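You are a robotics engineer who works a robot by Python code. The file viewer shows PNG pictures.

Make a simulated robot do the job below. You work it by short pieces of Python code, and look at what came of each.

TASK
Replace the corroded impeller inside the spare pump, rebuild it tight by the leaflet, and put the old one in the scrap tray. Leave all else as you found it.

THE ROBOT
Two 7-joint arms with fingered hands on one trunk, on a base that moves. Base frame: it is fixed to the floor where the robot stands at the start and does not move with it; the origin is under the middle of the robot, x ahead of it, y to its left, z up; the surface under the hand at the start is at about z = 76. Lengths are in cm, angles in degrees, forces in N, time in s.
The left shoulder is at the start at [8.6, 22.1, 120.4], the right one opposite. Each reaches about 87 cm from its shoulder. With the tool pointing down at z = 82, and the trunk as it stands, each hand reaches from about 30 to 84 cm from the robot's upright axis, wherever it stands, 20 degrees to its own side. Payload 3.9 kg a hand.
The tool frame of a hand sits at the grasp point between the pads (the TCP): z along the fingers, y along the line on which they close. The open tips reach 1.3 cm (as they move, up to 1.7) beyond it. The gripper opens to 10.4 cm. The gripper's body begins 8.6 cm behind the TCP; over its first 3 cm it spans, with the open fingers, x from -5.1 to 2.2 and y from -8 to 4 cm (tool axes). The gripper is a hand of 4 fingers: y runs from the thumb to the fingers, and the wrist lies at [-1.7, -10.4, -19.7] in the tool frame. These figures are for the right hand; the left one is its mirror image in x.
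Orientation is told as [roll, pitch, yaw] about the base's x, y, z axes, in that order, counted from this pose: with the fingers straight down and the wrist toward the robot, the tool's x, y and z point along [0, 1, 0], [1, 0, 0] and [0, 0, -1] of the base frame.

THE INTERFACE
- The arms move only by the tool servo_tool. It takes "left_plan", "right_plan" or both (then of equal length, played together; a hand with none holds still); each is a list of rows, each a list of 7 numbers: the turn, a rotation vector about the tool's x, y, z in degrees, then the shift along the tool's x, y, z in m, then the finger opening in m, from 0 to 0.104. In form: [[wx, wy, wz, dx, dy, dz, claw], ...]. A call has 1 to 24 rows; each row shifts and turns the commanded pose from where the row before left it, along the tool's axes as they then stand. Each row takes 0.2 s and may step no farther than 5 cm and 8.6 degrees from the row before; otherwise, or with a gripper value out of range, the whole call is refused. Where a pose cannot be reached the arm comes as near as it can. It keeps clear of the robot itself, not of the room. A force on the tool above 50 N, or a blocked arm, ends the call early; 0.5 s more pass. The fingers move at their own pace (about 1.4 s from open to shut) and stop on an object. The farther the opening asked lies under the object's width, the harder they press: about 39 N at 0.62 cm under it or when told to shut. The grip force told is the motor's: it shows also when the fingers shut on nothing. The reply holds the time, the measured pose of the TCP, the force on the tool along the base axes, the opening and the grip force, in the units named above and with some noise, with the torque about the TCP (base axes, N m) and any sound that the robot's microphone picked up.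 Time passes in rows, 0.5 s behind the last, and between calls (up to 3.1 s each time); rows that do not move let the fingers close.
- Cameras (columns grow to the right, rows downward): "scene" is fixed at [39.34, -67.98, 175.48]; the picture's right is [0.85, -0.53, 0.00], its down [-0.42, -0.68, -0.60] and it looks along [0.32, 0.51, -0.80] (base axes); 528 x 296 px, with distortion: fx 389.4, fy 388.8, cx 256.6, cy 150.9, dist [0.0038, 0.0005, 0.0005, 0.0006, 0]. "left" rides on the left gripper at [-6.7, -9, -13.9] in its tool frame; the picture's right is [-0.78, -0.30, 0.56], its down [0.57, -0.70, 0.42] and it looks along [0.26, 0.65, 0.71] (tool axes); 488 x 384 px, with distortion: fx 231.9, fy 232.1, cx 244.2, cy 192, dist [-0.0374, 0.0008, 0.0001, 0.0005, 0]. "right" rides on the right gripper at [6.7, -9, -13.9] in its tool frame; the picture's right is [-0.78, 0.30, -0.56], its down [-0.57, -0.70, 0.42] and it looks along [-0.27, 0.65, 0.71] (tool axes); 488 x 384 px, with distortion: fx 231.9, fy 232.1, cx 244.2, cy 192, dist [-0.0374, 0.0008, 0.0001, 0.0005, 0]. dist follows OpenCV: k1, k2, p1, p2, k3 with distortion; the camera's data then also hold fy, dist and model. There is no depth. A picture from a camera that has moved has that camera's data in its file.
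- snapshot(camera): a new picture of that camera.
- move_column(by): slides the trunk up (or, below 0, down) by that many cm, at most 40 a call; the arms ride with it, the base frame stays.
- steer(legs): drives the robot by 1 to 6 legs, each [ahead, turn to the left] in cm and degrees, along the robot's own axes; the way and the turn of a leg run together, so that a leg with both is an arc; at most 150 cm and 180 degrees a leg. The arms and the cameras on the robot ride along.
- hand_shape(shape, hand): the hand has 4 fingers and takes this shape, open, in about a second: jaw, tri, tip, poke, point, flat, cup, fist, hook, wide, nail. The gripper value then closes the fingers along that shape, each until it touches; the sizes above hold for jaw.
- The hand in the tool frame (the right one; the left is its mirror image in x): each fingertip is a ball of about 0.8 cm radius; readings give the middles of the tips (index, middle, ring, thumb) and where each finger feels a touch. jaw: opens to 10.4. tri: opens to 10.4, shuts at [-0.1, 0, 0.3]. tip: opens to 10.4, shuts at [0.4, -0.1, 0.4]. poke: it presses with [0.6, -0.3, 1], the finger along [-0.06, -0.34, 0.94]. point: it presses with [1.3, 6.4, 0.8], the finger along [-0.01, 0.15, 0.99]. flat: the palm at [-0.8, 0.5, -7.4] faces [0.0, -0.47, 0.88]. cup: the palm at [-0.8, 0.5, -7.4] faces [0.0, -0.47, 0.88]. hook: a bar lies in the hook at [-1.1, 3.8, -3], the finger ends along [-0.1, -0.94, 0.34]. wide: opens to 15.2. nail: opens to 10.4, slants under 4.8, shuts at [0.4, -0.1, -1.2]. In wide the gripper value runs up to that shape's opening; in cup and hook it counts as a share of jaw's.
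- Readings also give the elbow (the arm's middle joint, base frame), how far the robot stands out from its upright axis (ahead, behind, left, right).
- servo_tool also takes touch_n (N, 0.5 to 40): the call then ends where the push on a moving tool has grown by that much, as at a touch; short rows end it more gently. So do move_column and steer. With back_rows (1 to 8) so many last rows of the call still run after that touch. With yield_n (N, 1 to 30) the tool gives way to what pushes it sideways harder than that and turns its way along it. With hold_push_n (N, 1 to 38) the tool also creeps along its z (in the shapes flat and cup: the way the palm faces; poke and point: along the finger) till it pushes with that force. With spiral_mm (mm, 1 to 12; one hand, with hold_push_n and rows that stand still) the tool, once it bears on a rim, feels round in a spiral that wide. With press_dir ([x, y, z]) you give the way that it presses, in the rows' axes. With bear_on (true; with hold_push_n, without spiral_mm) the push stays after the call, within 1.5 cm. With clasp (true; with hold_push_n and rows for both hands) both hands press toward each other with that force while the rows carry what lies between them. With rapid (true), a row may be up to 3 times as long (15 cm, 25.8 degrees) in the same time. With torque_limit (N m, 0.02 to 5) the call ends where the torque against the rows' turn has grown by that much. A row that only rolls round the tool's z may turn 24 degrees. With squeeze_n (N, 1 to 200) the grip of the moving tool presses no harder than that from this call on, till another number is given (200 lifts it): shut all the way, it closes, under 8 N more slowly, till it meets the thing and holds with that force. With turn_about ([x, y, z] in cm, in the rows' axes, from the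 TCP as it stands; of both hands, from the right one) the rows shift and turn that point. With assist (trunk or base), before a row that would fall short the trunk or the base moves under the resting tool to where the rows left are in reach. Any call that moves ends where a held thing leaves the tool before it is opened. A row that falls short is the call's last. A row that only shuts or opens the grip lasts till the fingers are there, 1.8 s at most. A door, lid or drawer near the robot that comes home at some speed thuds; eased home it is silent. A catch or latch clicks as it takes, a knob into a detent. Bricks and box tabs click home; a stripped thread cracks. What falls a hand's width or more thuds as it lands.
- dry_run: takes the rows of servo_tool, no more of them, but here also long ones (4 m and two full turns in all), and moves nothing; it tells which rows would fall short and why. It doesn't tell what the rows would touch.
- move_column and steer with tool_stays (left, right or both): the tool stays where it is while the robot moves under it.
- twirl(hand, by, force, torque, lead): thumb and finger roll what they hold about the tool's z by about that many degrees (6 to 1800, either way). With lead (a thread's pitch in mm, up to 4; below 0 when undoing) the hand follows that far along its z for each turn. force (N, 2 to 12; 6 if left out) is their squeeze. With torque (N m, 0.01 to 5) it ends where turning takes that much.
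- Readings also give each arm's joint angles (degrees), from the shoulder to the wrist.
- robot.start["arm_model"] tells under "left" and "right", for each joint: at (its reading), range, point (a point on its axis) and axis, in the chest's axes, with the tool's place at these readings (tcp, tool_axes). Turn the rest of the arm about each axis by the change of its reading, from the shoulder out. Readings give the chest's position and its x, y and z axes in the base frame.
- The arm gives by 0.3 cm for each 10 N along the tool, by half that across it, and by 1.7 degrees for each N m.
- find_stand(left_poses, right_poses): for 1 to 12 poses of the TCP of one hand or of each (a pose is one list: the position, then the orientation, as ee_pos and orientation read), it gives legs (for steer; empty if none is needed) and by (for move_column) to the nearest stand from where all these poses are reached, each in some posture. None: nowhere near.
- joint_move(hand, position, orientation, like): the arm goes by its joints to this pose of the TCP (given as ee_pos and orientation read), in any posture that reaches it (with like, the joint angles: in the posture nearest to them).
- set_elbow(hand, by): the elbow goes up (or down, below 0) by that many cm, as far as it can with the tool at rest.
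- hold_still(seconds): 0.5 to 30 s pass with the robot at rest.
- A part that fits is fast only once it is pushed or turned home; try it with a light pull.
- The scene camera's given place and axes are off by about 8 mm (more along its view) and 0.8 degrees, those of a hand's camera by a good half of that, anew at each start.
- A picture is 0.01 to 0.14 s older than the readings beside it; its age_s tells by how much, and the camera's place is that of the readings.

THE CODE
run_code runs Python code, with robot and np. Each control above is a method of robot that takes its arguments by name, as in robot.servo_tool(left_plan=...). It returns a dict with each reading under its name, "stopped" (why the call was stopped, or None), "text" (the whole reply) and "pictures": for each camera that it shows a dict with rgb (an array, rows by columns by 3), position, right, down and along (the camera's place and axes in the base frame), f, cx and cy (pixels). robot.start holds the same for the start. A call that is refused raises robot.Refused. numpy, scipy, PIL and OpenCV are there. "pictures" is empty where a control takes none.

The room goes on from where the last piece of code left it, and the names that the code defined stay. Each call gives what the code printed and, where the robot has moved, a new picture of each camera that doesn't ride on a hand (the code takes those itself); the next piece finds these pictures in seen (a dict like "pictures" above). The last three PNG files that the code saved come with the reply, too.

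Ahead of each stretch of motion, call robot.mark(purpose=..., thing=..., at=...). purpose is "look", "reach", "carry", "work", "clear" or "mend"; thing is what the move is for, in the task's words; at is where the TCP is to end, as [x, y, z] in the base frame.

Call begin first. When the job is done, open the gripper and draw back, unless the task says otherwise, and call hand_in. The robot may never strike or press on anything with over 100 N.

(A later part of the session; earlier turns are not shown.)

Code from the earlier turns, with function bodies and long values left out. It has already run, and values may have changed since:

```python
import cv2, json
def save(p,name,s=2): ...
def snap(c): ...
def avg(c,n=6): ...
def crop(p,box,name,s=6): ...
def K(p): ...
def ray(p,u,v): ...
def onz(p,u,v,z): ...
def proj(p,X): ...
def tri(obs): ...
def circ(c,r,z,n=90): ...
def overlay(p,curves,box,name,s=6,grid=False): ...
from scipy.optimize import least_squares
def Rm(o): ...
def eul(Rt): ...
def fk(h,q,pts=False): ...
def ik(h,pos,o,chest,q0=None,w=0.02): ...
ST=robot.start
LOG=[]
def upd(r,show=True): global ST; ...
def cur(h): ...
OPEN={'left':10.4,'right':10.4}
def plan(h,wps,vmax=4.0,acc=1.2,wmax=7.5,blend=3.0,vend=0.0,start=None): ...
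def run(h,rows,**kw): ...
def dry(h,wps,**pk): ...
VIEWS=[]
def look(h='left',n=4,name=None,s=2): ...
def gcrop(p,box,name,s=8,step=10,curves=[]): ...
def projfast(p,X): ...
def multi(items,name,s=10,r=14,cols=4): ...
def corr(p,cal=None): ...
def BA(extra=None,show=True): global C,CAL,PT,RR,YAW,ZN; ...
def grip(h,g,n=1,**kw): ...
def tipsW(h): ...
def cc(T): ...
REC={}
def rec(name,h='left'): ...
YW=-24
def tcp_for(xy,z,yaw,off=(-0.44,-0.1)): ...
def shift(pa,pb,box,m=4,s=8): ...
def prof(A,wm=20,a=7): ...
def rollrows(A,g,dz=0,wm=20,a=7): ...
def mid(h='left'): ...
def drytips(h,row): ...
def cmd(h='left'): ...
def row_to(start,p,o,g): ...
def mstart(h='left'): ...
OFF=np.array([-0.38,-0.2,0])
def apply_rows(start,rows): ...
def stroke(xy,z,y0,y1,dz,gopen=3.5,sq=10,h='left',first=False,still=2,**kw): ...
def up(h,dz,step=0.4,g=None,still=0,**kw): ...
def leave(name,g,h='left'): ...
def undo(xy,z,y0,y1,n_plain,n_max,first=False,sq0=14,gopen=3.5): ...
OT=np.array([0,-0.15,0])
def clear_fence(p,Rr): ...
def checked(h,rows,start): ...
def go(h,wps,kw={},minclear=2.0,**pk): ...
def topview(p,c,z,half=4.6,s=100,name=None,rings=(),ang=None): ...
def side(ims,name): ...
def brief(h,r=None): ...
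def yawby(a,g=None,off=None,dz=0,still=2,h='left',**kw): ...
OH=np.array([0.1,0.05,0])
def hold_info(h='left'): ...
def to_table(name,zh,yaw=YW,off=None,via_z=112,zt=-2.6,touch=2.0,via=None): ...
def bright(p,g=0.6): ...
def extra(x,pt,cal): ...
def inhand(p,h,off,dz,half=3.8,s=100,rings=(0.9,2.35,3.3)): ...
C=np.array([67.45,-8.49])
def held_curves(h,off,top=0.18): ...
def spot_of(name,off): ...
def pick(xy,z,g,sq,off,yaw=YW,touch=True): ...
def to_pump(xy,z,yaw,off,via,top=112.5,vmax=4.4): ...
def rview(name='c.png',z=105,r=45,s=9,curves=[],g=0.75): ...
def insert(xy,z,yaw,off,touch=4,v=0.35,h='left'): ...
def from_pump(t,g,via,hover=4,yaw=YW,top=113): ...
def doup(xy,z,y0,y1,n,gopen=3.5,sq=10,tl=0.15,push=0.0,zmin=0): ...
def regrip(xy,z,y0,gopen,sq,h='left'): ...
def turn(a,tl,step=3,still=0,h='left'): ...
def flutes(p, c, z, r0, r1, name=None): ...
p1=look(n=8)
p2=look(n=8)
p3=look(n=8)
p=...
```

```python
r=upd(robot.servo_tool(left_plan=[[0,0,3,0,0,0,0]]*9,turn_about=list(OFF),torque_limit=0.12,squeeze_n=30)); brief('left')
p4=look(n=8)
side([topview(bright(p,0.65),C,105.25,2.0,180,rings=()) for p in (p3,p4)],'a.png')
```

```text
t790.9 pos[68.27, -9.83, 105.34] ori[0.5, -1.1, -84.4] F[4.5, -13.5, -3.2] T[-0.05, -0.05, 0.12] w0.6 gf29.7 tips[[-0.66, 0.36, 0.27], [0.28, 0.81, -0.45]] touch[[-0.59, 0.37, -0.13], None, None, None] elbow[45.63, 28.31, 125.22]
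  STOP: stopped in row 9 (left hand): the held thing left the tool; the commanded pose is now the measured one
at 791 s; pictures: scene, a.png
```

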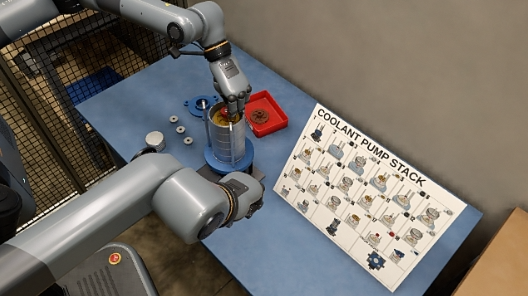

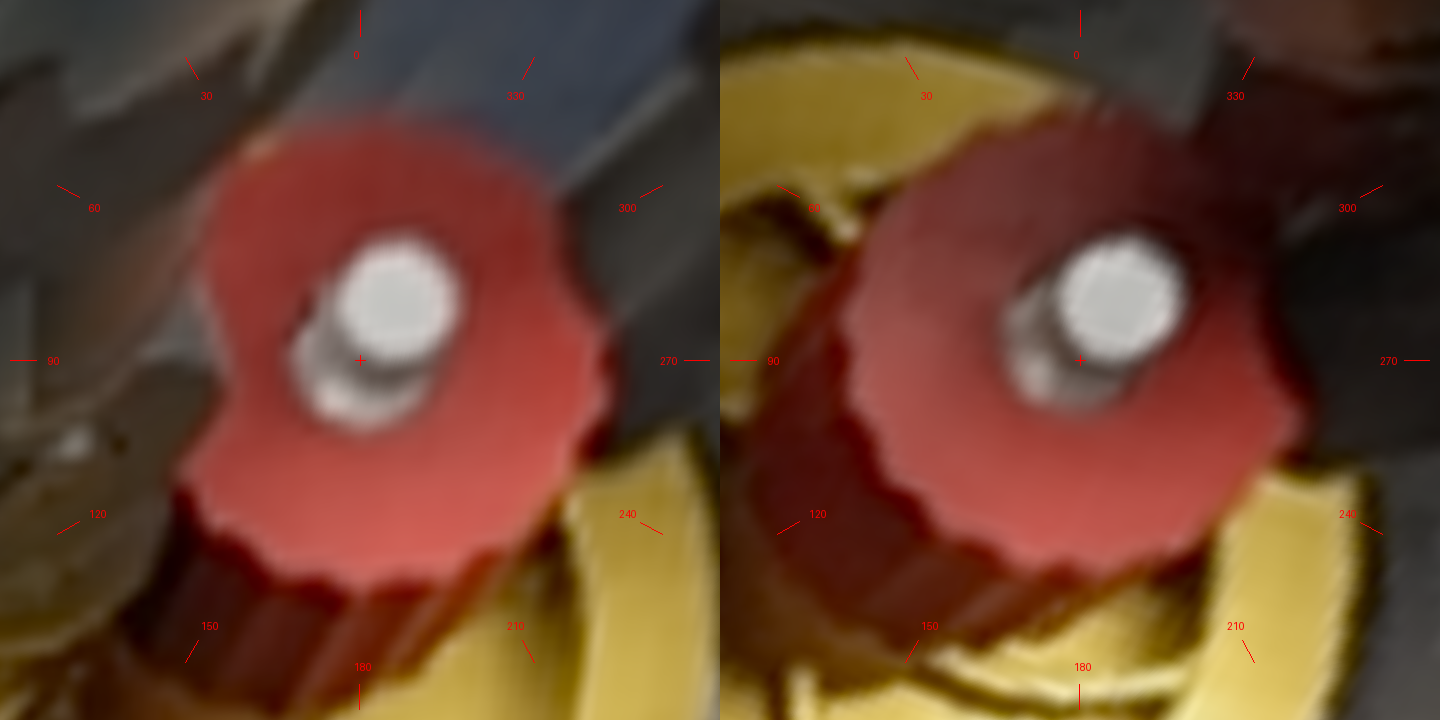

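```python
robot.mark(purpose='mend',thing='red shaft nut',at=[67.6,-8.8,111.0])
p0,Rc=cur('left')
def wrow(d,g,Rc=Rc): return [0,0,0,*map(float,Rc.T@np.array(d)/100),g/100]
r=run('left',[wrow([0.05,-0.15,0.1],0.6),wrow([0.03,-0.1,0.3],0.6),wrow([0,0,0.6],0.6),wrow([0,0,0.8],0.6),wrow([0,0,0.8],0.6)],squeeze_n=4)
p=look(n=8,name='b.png'); side([topview(bright(q,0.65),C,105.25,2.0,180,rings=()) for q in (p4,p)],'a.png')
```

```text
t792.4 pos[68.0, -9.52, 107.84] ori[0.6, -0.8, -84.5] F[0.3, -0.1, -0.9] T[0.01, -0.01, 0.02] w0.74 gf0.0 tips[[-0.78, 1.05, 0.37], [-0.05, -1.41, 0.36]] touchNone elbow[45.5, 28.44, 126.12]
at 792 s; pictures: scene, b.png, a.png
```

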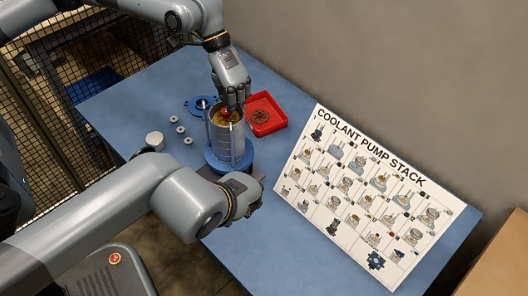

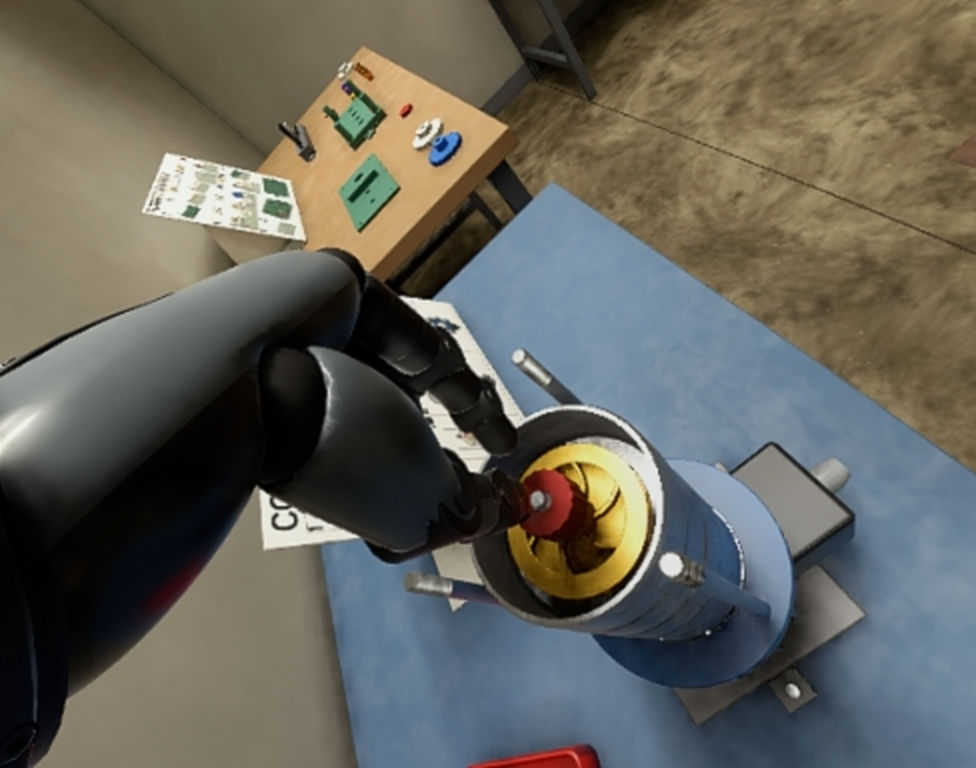

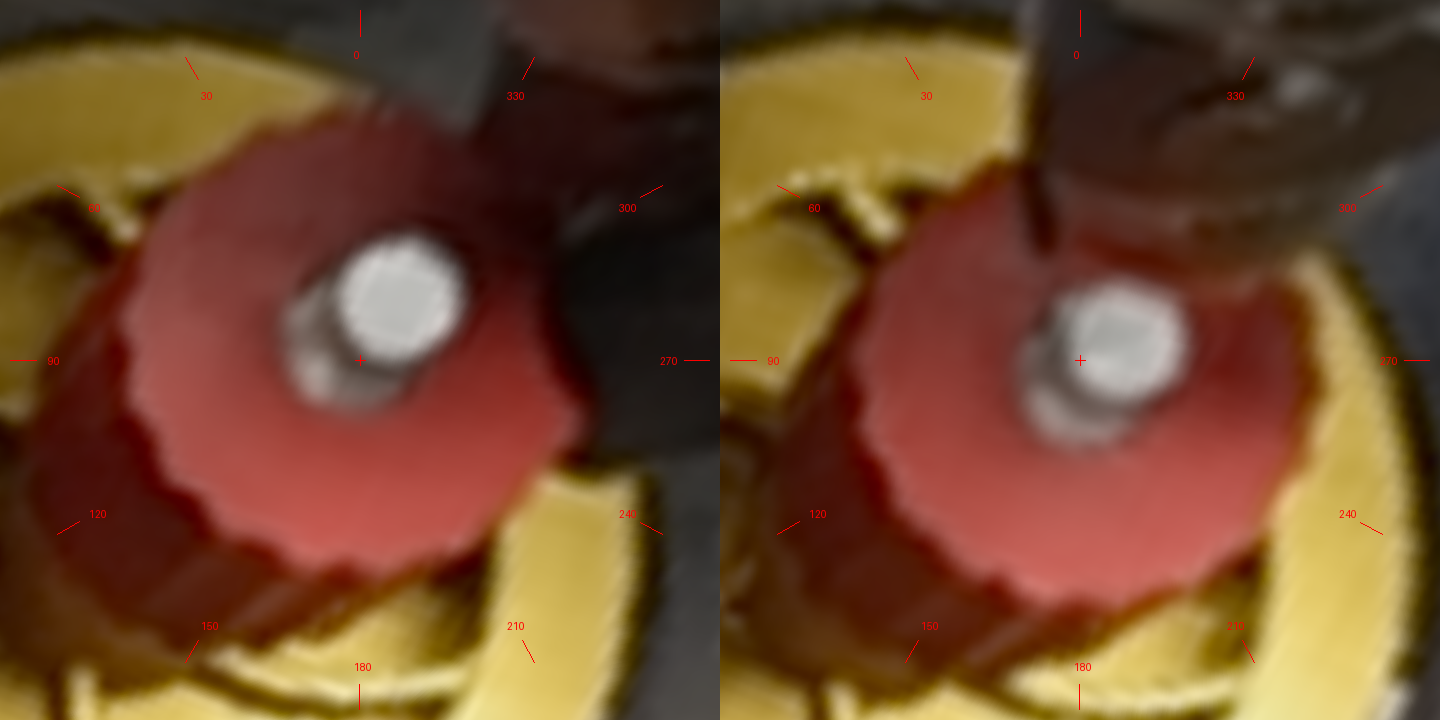

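```python
from scipy.ndimage import gaussian_filter1d, map_coordinates
def rimphase(p,c,z,R,span=50,N=18,ch=1,sign=-1,a0=None):
    cp=corr(p); cam=np.array(cp['position']); a0=np.degrees(np.arctan2(cam[1]-c[1],cam[0]-c[0])) if a0 is None else a0
    a=np.radians(np.arange(a0-span,a0+span,0.5)); rr=np.linspace(R-0.3,R+0.3,121)
    X=np.stack([c[0]+rr[:,None]*np.cos(a)[None,:],c[1]+rr[:,None]*np.sin(a)[None,:],np.full((len(rr),len(a)),z)],-1)
    m=projfast(cp,X).astype(np.float32)
    arr=cv2.remap(np.array(p['rgb'],np.float32),m[...,0],m[...,1],cv2.INTER_CUBIC)[...,ch]
    g=sign*gaussian_filter1d(arr,4,axis=0,order=1); w=np.clip(g-0.5*g.max(0),0,None); e=(w*rr[:,None]).sum(0)/w.sum(0)
    P_=np.stack([e*np.cos(a),e*np.sin(a)],1)
    def res(x):
        d=P_-x[:2]; th=np.arctan2(d[:,1],d[:,0]); return np.hypot(*d.T)-R-x[2]*np.cos(N*th)-x[3]*np.sin(N*th)
    s=least_squares(res,[0,0,0,0],loss='soft_l1',f_scale=0.02)
    return np.degrees(np.arctan2(s.x[3],s.x[2]))/N%(360/N),np.hypot(*s.x[2:]),s.x[:2].round(2),np.std(s.fun).round(3)
for i in [40]+list(range(119,len(VIEWS))):
    p=VIEWS[i]; cam=corr(p)['position']; a0=np.degrees(np.arctan2(cam[1]-C[1],cam[0]-C[0]))+12
    print(i,[np.round(x,3) for x in rimphase(p,C,105.25,1.28,span=36,a0=a0)])
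```

```text
40 [np.float64(12.561), np.float64(0.02), array([-0.08, -0.03]), np.float64(0.008)]
119 [np.float64(19.552), np.float64(0.029), array([ 0.  , -0.19]), np.float64(0.011)]
120 [np.float64(13.909), np.float64(0.028), array([-0.1 , -0.14]), np.float64(0.01)]
121 [np.float64(15.254), np.float64(0.028), array([ 0.06, -0.1 ]), np.float64(0.013)]
122 [np.float64(9.729), np.float64(0.028), array([ 0.01, -0.01]), np.float64(0.011)]
123 [np.float64(7.741), np.float64(0.025), array([-0.13,  0.01]), np.float64(0.011)]
124 [np.float64(6.242), np.float64(0.027), array([-0.12,  0.07]), np.float64(0.009)]
125 [np.float64(5.36), np.float64(0.031), array([-0.05, -0.04]), np.float64(0.008)]
126 [np.float64(17.103), np.float64(0.026), array([ 0.03, -0.06]), np.float64(0.01)]
127 [np.float64(6.37), np.float64(0.029), array([0.13, 0.01]), np.float64(0.006)]
128 [np.float64(6.813), np.float64(0.021), array([-0.07, -0.06]), np.float64(0.008)]
at 792 s; pictures: none, as the robot has not moved
```

```python
robot.mark(purpose='mend',thing='red shaft nut',at=list(tcp_for(C,105.15,-12,OH)))
t=tcp_for(C,110.5,-12,OH)
go('left',[(t,(0,0,-12),4.0)],vmax=1.2,acc=0.6)
upd(robot.hand_shape(shape='tri',hand='left')); OPEN['left']=10.4
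go('left',[(t+[0,0,-1.5],None,3.6),(t+[0,0,-3.2],None,3.4),(t+[0,0,-5.35],None,3.4)],vmax=0.7,acc=0.5,blend=0.5,kw=dict(touch_n=4))
p=look(n=8); side([topview(bright(p,0.65),C,105.25,3.0,120,rings=(1.3,))],'a.png'); hold_info()
```

```text
t795.3 pos[67.53, -8.64, 110.53] ori[0.1, -0.3, -12.2] F[0.9, -0.4, -0.4] T[-0.01, 0.01, 0.02] w3.92 gf0.1 tips[[-0.93, 2.73, 0.36], [0.12, -2.89, 0.3]] touchNone elbow[43.27, 27.13, 134.8]
 t799.3 pos[67.4, -8.55, 105.09] ori[0.2, -0.3, -12.3] F[0.8, -0.7, 0.4] T[-0.01, 0.01, 0.0] w3.45 gf0.0 tips[[-0.87, 2.43, 0.39], [1.04, 2.48, 0.41], [0.03, -2.5, 0.29]] touchNone elbow[44.22, 27.19, 132.58]
   centre [67.5  -8.42] 2.57
at 799 s; pictures: scene, a.png
```

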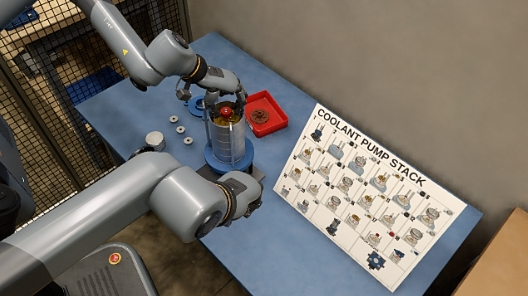

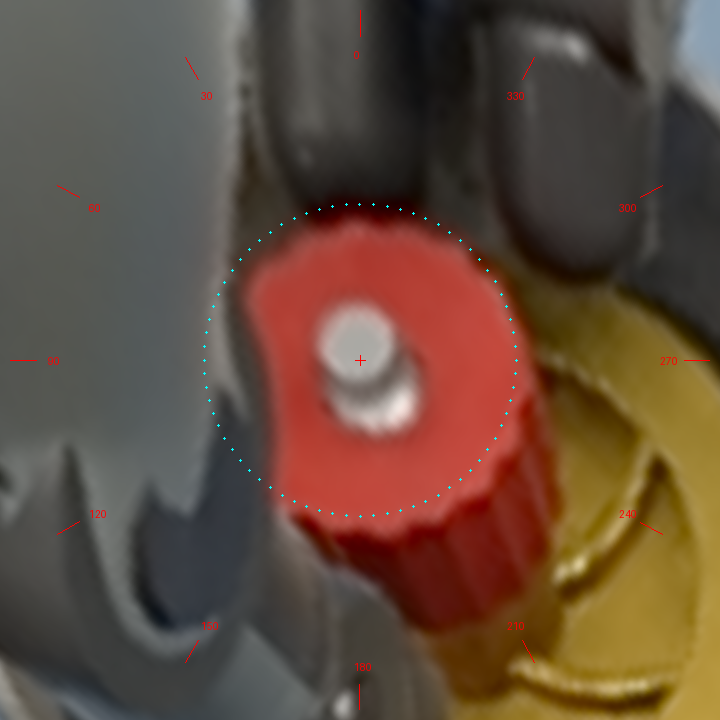

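```python
def ph(p,c=C,z=105.25,R=1.28,da=12,**k):
    cam=corr(p)['position']; a0=np.degrees(np.arctan2(cam[1]-c[1],cam[0]-c[0]))+da
    return [np.round(x,3) for x in rimphase(p,c,z,R,span=36,a0=a0,**k)]
def turn(a,tl,step=3,still=0,off=OH,h='left',**kw):
    n=int(np.ceil(abs(a)/step))
    r=upd(robot.servo_tool(**{h+'_plan':[[0,0,a/n,0,0,0,0]]*n+[[0]*7]*still},turn_about=list(off),torque_limit=tl,**kw)); brief(h); return r
print(ph(VIEWS[-1],da=20))
robot.mark(purpose='work',thing='red shaft nut',at=list(cur('left')[0]))
grip('left',0,3,squeeze_n=26); hold_info(); print(ph(look(n=8),da=20))
T0=ST['left_wrist_torque'][2]
r=turn(24,max(0.05,0.27-T0),step=2); p=look(n=8); print(ph(p,da=20)); hold_info()
side([topview(bright(p,0.65),C,105.25,3.0,120,rings=(1.3,))],'a.png')
```

```text
[np.float64(5.883), np.float64(0.034), array([-0.16, -0.11]), np.float64(0.011)]
 t801.0 pos[67.39, -8.54, 105.08] ori[0.2, -0.3, -12.3] F[0.2, -0.08, 0.08] T[0.0, -0.01, 0.01] w1.8 gf18.2 tips[[-0.8, 1.47, 0.35], [1.11, 1.47, 0.35], [-0.02, -1.79, 0.31]] touch[[-0.55, 1.12, 0.31], [0.86, 1.09, 0.46], None, [-0.03, -1.13, 0.33]] elbow[44.22, 27.19, 132.58]
   centre [67.4  -8.38] 1.77
[np.float64(5.6), np.float64(0.029), array([-0.14, -0.1 ]), np.float64(0.086)]
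 t803.9 pos[67.36, -8.55, 105.12] ori[0.2, -0.1, -25.1] F[-1.9, 0.9, -0.1] T[0.01, -0.03, 0.29] w1.61 gf26.6 tips[[-0.89, 1.58, 0.42], [1.08, 1.42, 0.36], [-0.3, -1.71, 0.11]] touch[[-0.78, 1.07, 0.44], [0.84, 1.08, 0.41], None, [-0.12, -1.14, 0.16]] elbow[44.24, 29.02, 131.65]
  STOP: stopped in row 8 (left hand): the torque grew by the amount asked; the commanded pose is now the measured one
[np.float64(7.069), np.float64(0.025), array([0.08, 0.09]), np.float64(0.094)]
   centre [67.38 -8.59] 1.77
at 804 s; pictures: scene, a.png
```

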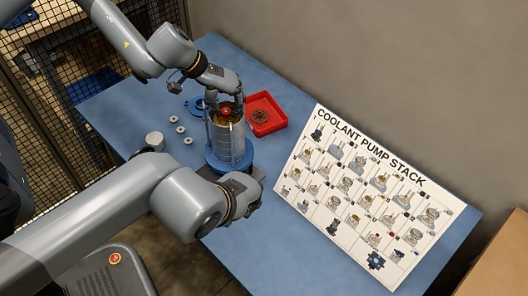

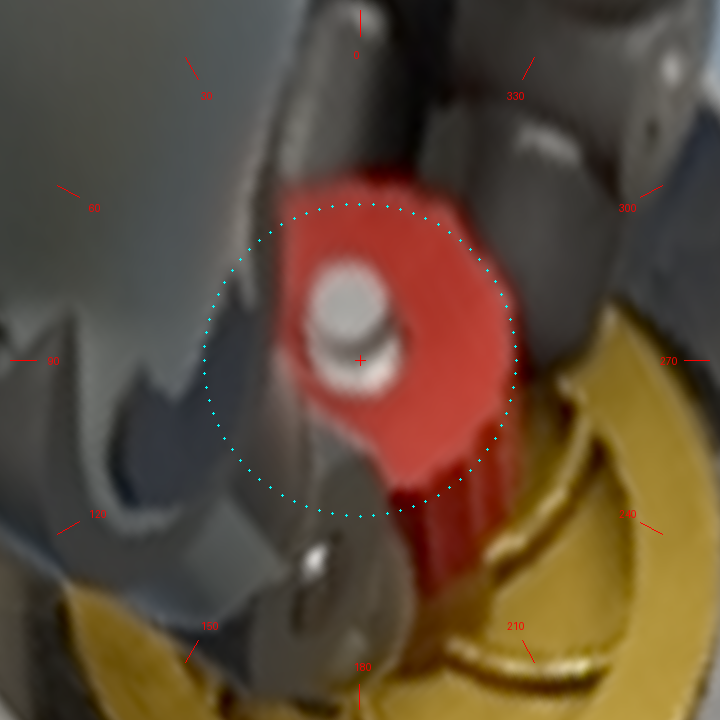

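```python
leave('red shaft nut',3.3); p=look(n=8); print(ph(p,da=20)); 
cov=spot_of('cover_table',OT); t=tcp_for(cov,78.55,YW,OT); print(cov,t)
robot.mark(purpose='reach',thing='blue cover',at=list(t))
p0=cmd('left')[0]
go('left',[((p0[0],p0[1],108),None,3.3),((p0[0],p0[1],112.5),None,3.8),((71,10,110),(0,0,YW),6.0),(t+[0,0,12],None,6.4),(t+[0,0,5],None,6.4)],blend=3.5,vmax=4.4)
p=look(n=8,name='b.png'); topview(p,cov,77.1,7.5,60,'a.png',rings=(5.8,4.4)); rview('c.png')
```

```text
t805.2 pos[67.38, -8.55, 105.12] ori[0.1, -0.1, -25.5] F[-0.17, 0.06, -0.26] T[-0.01, 0.0, 0.02] w3.28 gf0.2 tips[[-0.86, 2.37, 0.39], [1.03, 2.34, 0.42], [-0.12, -2.48, 0.29]] touchNone elbow[44.24, 29.02, 131.65]
[np.float64(5.056), np.float64(0.025), array([ 0.01, -0.03]), np.float64(0.009)]
[73.05296818 21.7910105 ] [73.19 21.73 78.55]
 t808.8 pos[73.18, 21.77, 83.49] ori[0.1, 0.0, -23.9] F[-0.1, 0.0, 0.5] T[0.03, -0.01, 0.01] w6.43 gf0.0 tips[[-1.02, 3.9, 0.44], [1.15, 3.97, 0.46], [-0.04, -4.14, 0.38]] touchNone elbow[38.02, 42.91, 120.74]
at 809 s; pictures: scene, b.png, a.png, c.png
```

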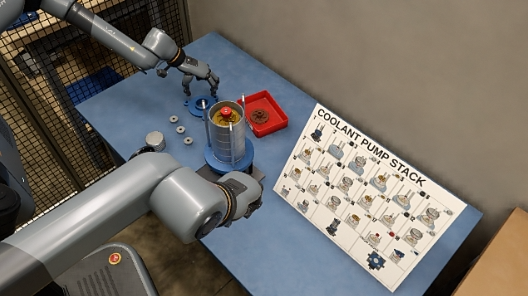

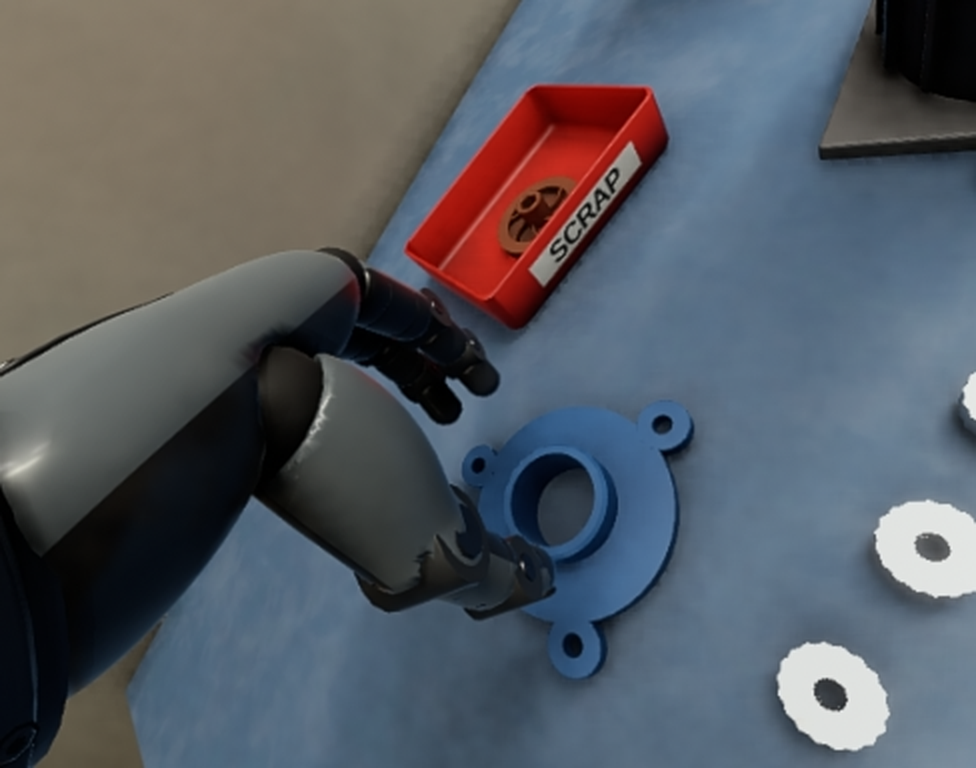

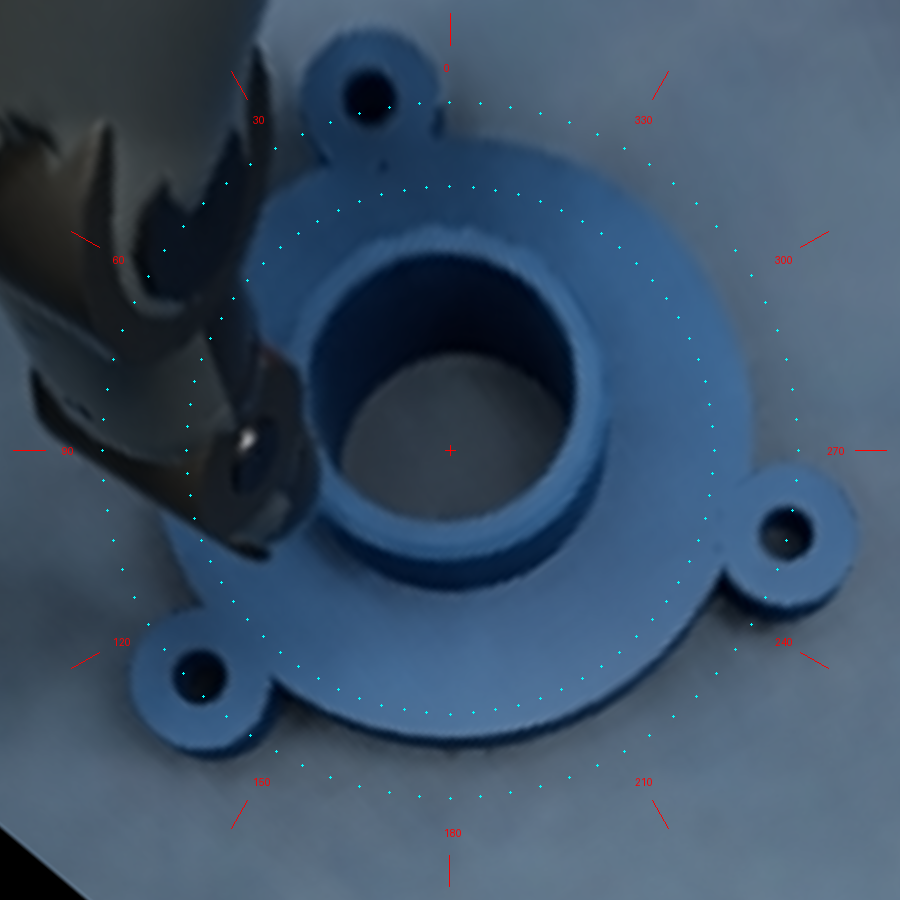

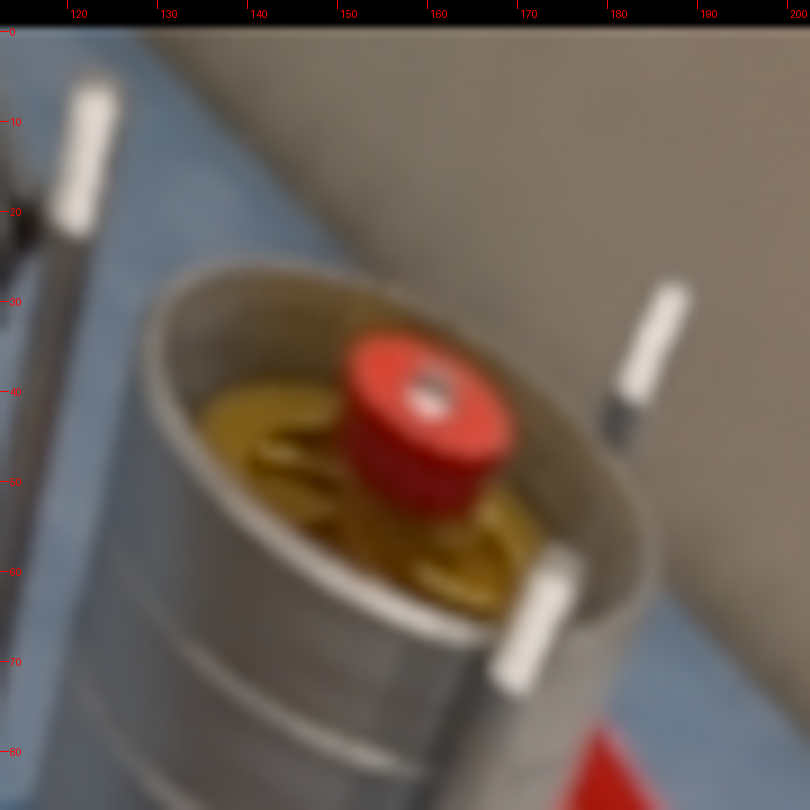

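```python
cov=np.array([73.13,21.77])
pick(cov,78.55,6.4,20,OT,touch=False); grip_=ST['left_gripper_force']
p=look(n=8); rec('cover_pick'); hold_info()
side([topview(p,cov,77.1,7.5,50,rings=(5.8,4.4)),topview(REC['cover_table']['view'],cov,77.1,7.5,50,rings=(5.8,4.4))],'a.png')
```

```text
t810.5 pos[73.13, 21.56, 78.45] ori[0.1, 0.0, -23.8] F[-0.9, 1.0, 1.1] T[0.01, 0.0, 0.01] w6.43 gf0.2 tips[[-1.02, 3.9, 0.44], [1.16, 3.95, 0.38], [-0.04, -4.14, 0.38]] touch[None, [1.17, 3.91, 1.37], None, None] elbow[38.1, 41.89, 116.79]
 t812.2 pos[73.13, 21.58, 78.42] ori[0.1, 0.0, -23.8] F[-0.11, 0.07, 0.41] T[-0.03, 0.07, 0.03] w4.09 gf19.9 tips[[-0.81, 2.69, 0.45], [1.06, 2.6, 0.33], [0.08, -3.26, 0.24]] touch[[-0.84, 2.19, 0.45], [0.87, 2.1, 0.39], None, [-0.03, -2.78, 0.31]] elbow[38.45, 41.7, 116.53]
   centre [72.91 21.66] 3.03
at 812 s; pictures: scene, a.png
```

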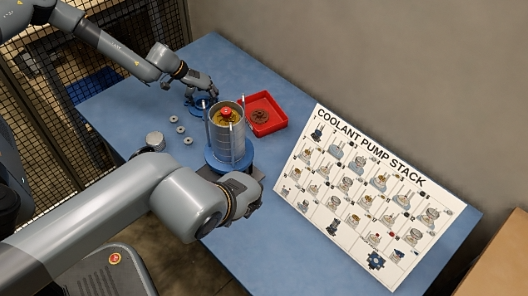

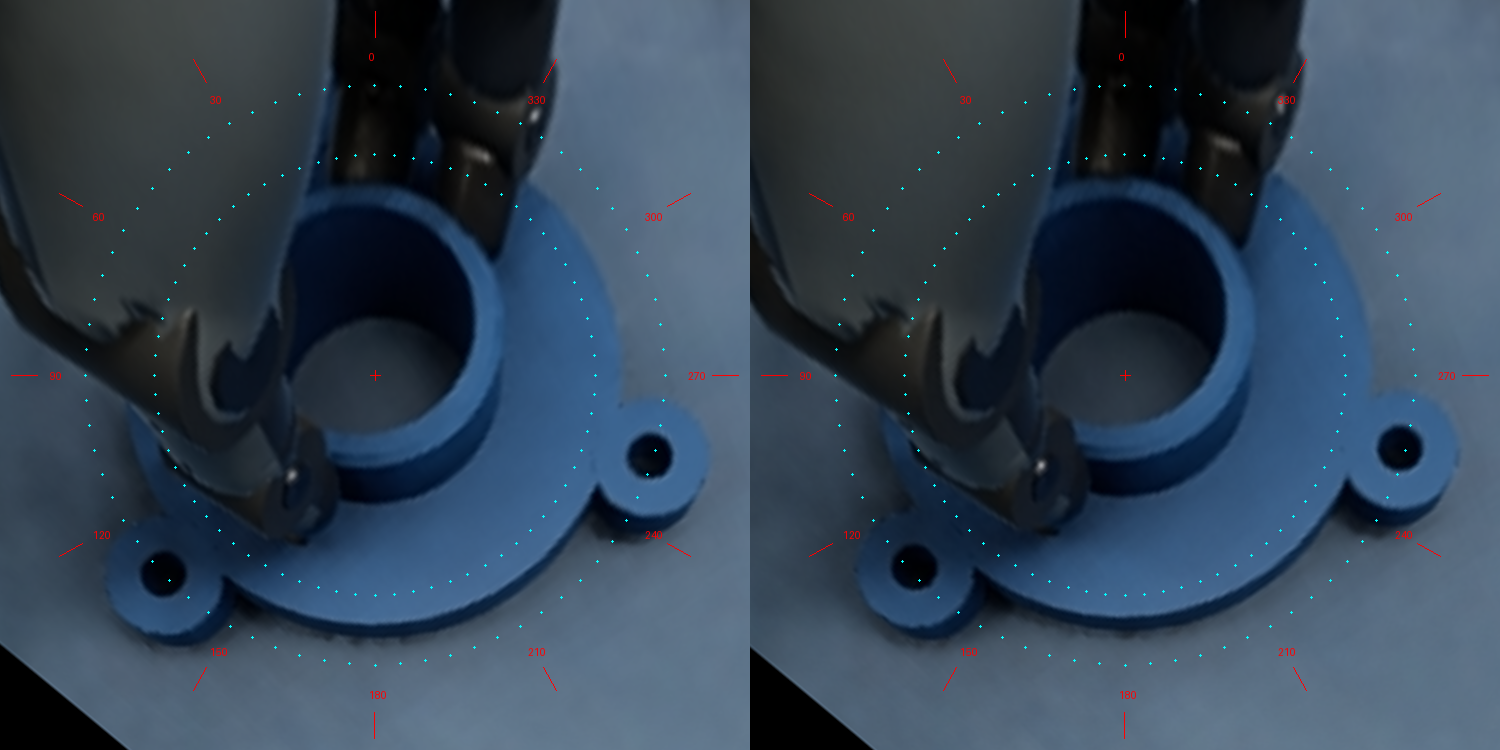

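```python
robot.mark(purpose='carry',thing='blue cover',at=list(tcp_for(C,106.4,-25,OT)))
r=to_pump(C,109.8,-25,OT,(71,14,112),top=113,vmax=4.0)
p=look(n=10,name='b.png'); hold_info()
ze=cur('left')[0][2]-1.38
side([topview(p,C,ze,7.5,60,rings=(5.8,)),topview(p,C,106.9,7.5,60,rings=(5.8,))],'a.png'); pr=rview('c.png',z=107,r=70,s=6)
```

```text
t816.5 pos[67.66, -8.72, 109.69] ori[0.2, 0.2, -24.9] F[-0.7, 0.9, -3.5] T[-0.01, 0.01, 0.02] w3.94 gf20.4 tips[[-0.81, 2.69, 0.45], [1.06, 2.6, 0.33], [0.01, -3.26, 0.27]] touch[[-0.93, 2.18, 0.45], [0.95, 2.11, 0.36], None, [0.0, -2.72, 0.27]] elbow[42.98, 28.73, 133.94]
   centre [67.44 -8.63] 3.03
at 816 s; pictures: scene, b.png, a.png, c.png
```

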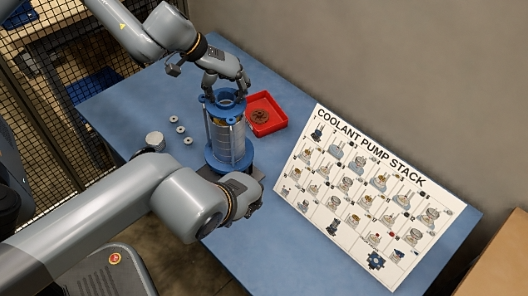

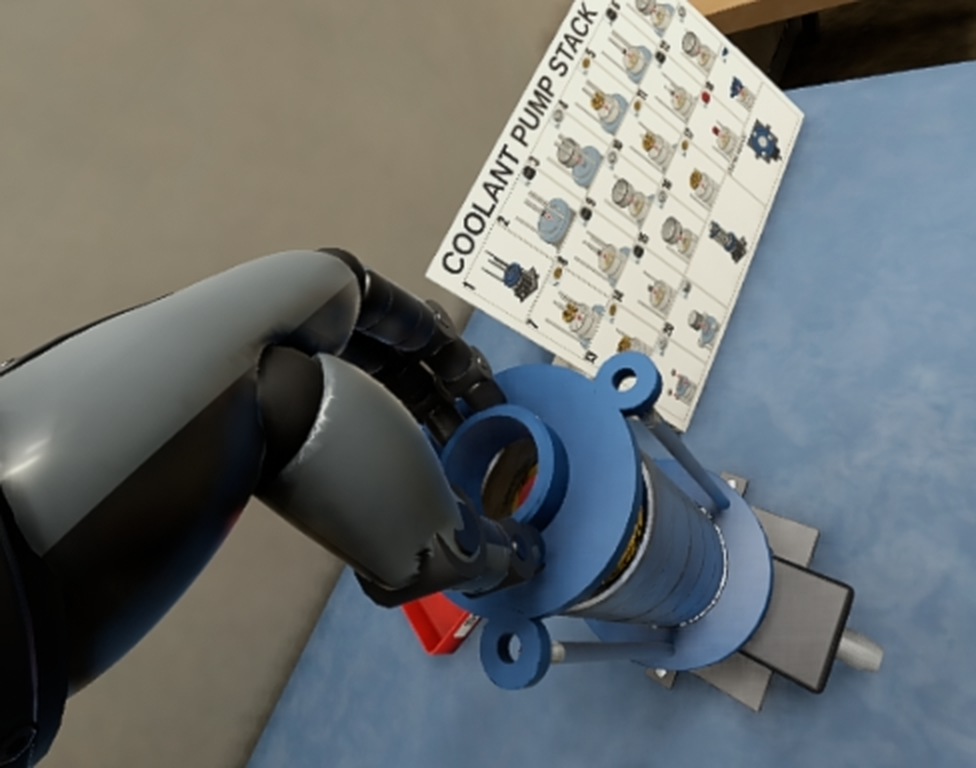

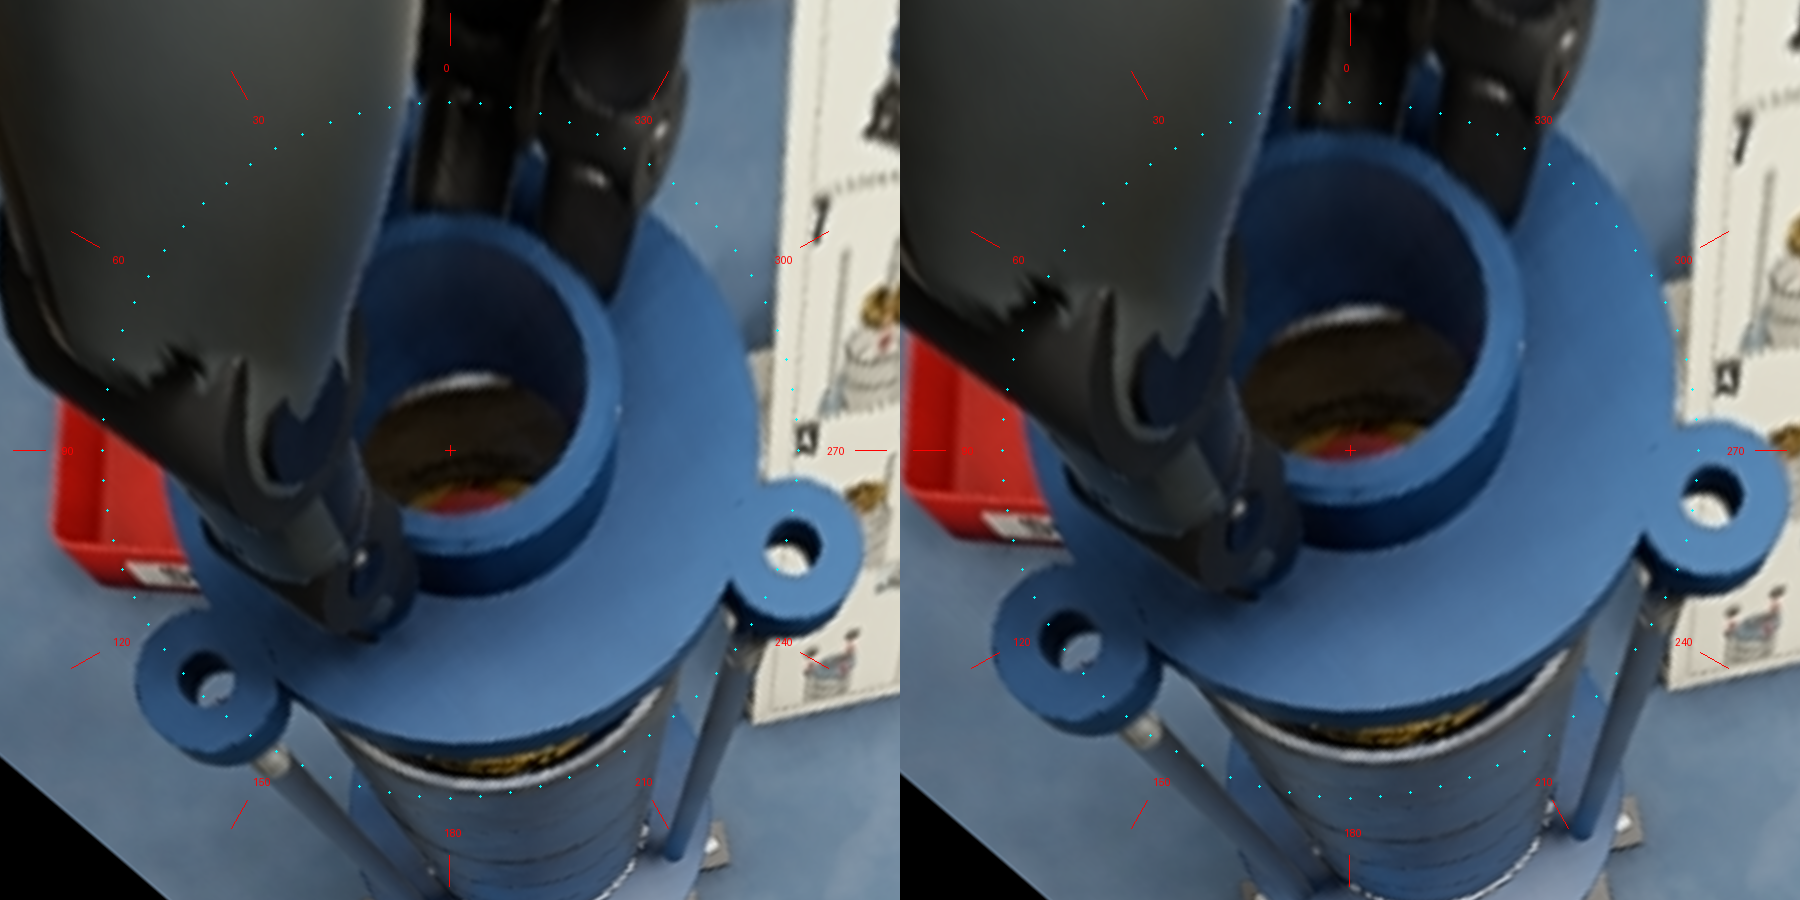

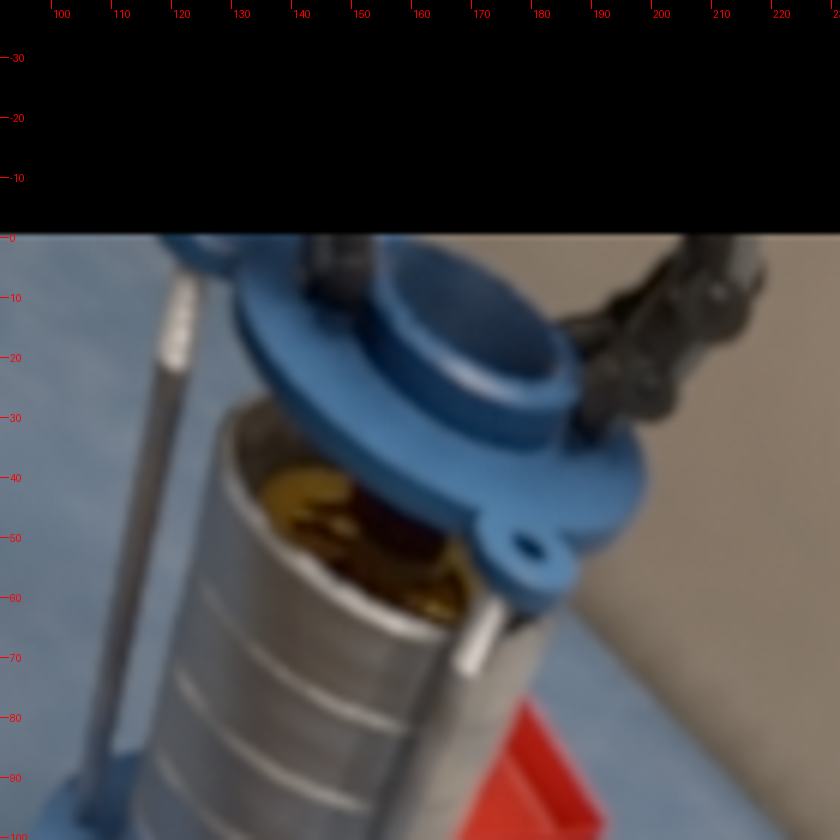

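```python
r=insert(C+np.array([-0.08,0.16]),106.1,-25,OT,touch=6,v=0.3)
p=look(n=10,name='b.png'); hold_info()
ze=cur('left')[0][2]-1.38
side([topview(p,C,ze,7.5,60,rings=(5.8,))],'a.png'); pr=rview('c.png',z=104,r=50,s=8)
```

```text
t819.5 pos[67.61, -8.46, 106.94] ori[0.2, 0.1, -25.0] F[0.3, -0.5, -1.7] T[-0.01, -0.04, -0.03] w3.96 gf20.1 tips[[-0.81, 2.69, 0.45], [1.06, 2.6, 0.33], [0.04, -3.32, 0.33]] touch[[-0.85, 2.26, 0.43], [0.91, 2.06, 0.45], None, [0.01, -2.67, 0.3]] elbow[43.8, 29.1, 133.1]
  STOP: stopped in row 13 (left hand): the force on the tool changed by as much as was asked; the commanded pose now l
   centre [67.37 -8.36] 3.06
at 820 s; pictures: scene, b.png, a.png, c.png
```

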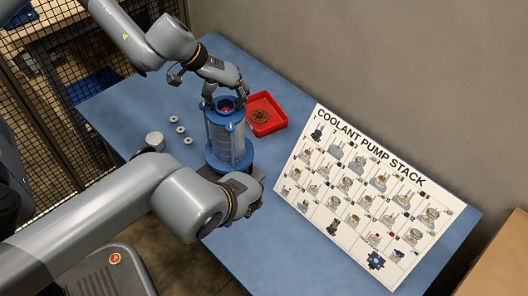

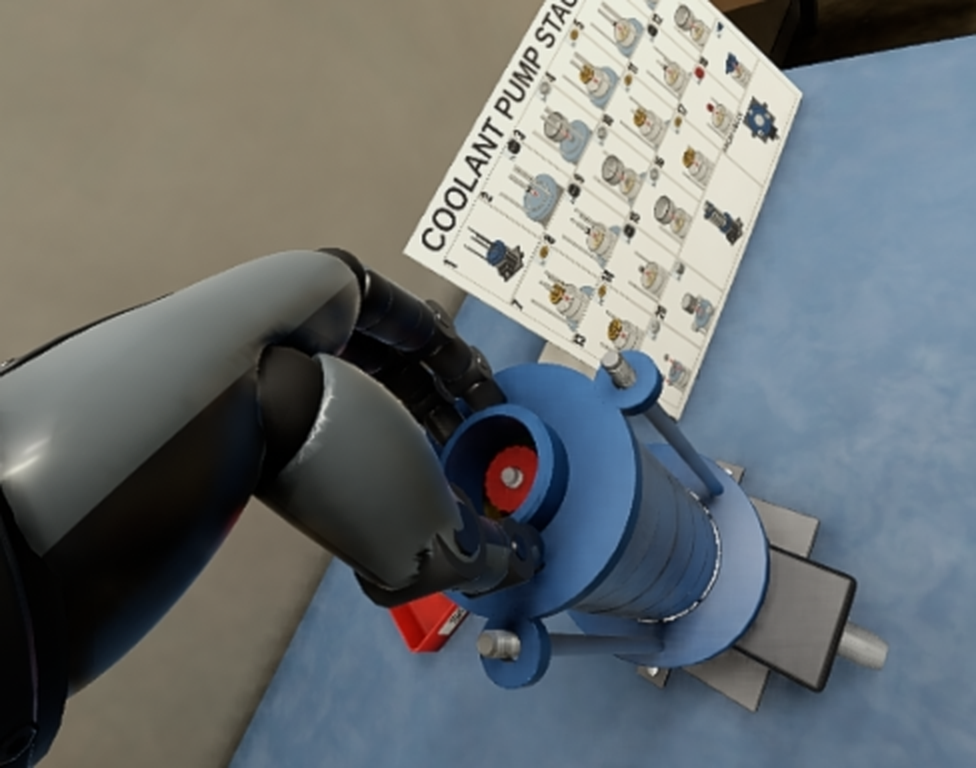

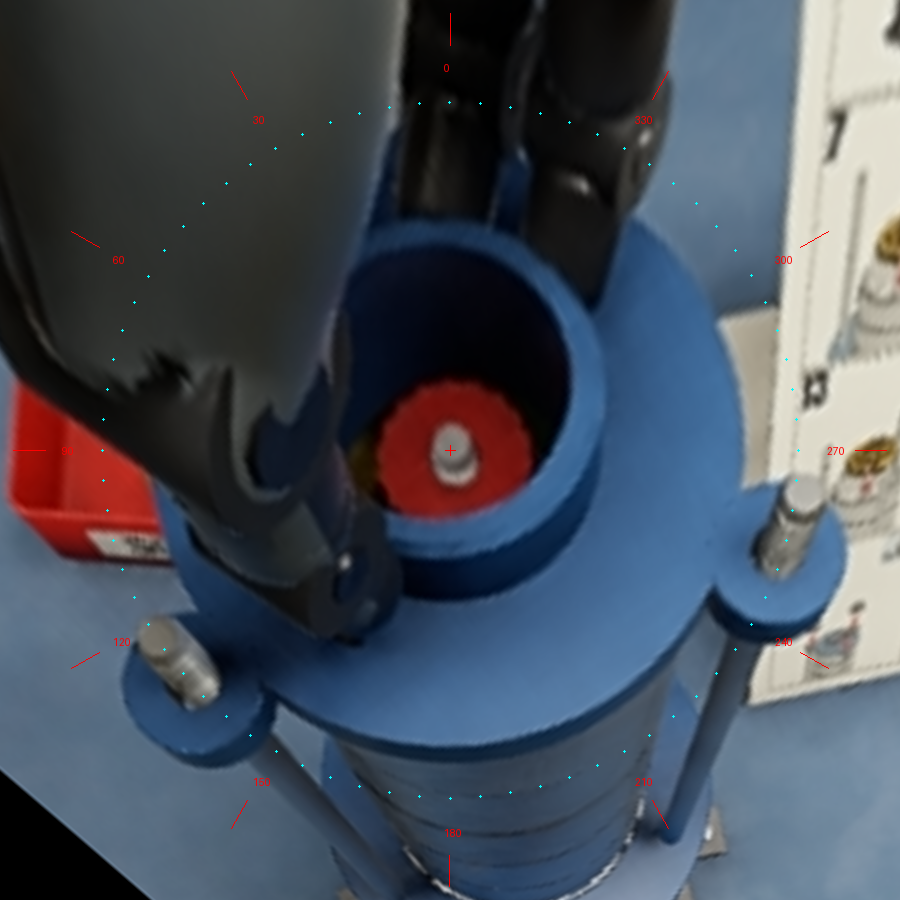

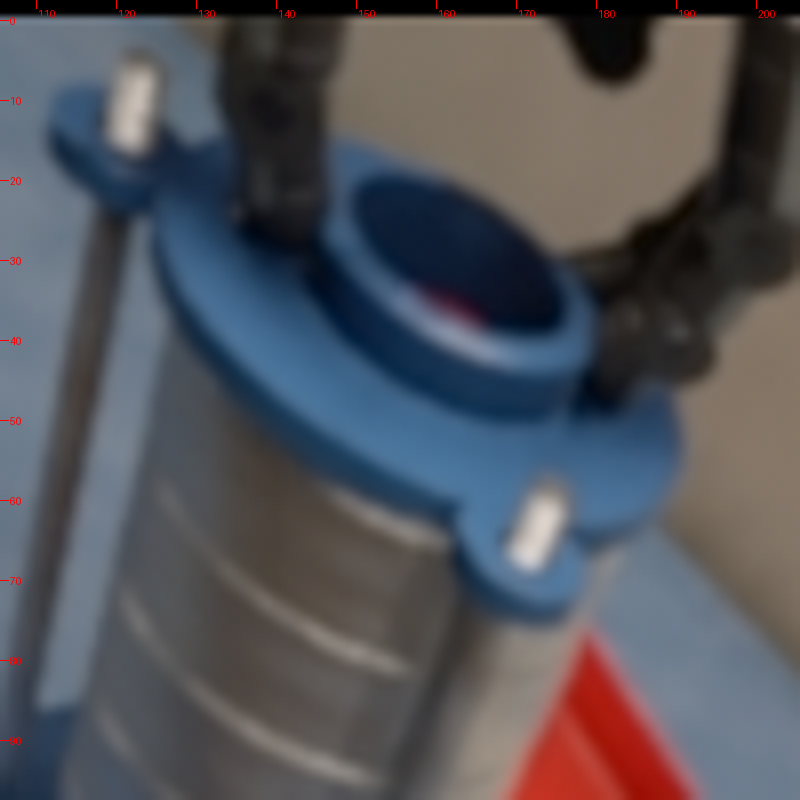

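```python
robot.mark(purpose='work',thing='blue cover',at=list(tcp_for(C,106.4,-25,OT)))
r=run('left',[[0]*7]*3,hold_push_n=9,spiral_mm=2.0); print(r['text'].split('\n')[-3:])
p=look(n=10); hold_info()
side([topview(p,C,105.0,7.5,50,rings=(5.8,)),topview(REC['cover_pump']['view'],C,105.0,7.5,50,rings=(5.8,))],'a.png'); pr=rview('c.png',z=104,r=50,s=8)
```

```text
t836.1 pos[67.57, -8.37, 106.64] ori[-0.3, 2.8, -25.8] F[0.39, -0.51, 0.83] T[-0.13, -0.25, -0.03] w3.84 gf19.5 tips[[-0.81, 2.69, 0.45], [1.17, 2.51, 0.38], [0.08, -3.22, 0.32]] touch[[-0.95, 2.31, 0.66], [1.1, 2.09, 0.57], None, [-0.04, -2.71, 0.29]] elbow[44.44, 28.61, 131.88]
  extra {'the left tool went since the first touch': [0.06, -0.03, -0.39]}
['chest position: [8.49, 0.01, 119.82]', 'chest axes: [[1.0, -0.0002, 0.0002], [0.0002, 1.0, 0.0], [-0.0002, 0.0, 1.0]]', 'stops so far: 1']
   centre [67.32 -8.33] 3.0
at 836 s; pictures: scene, a.png, c.png
```

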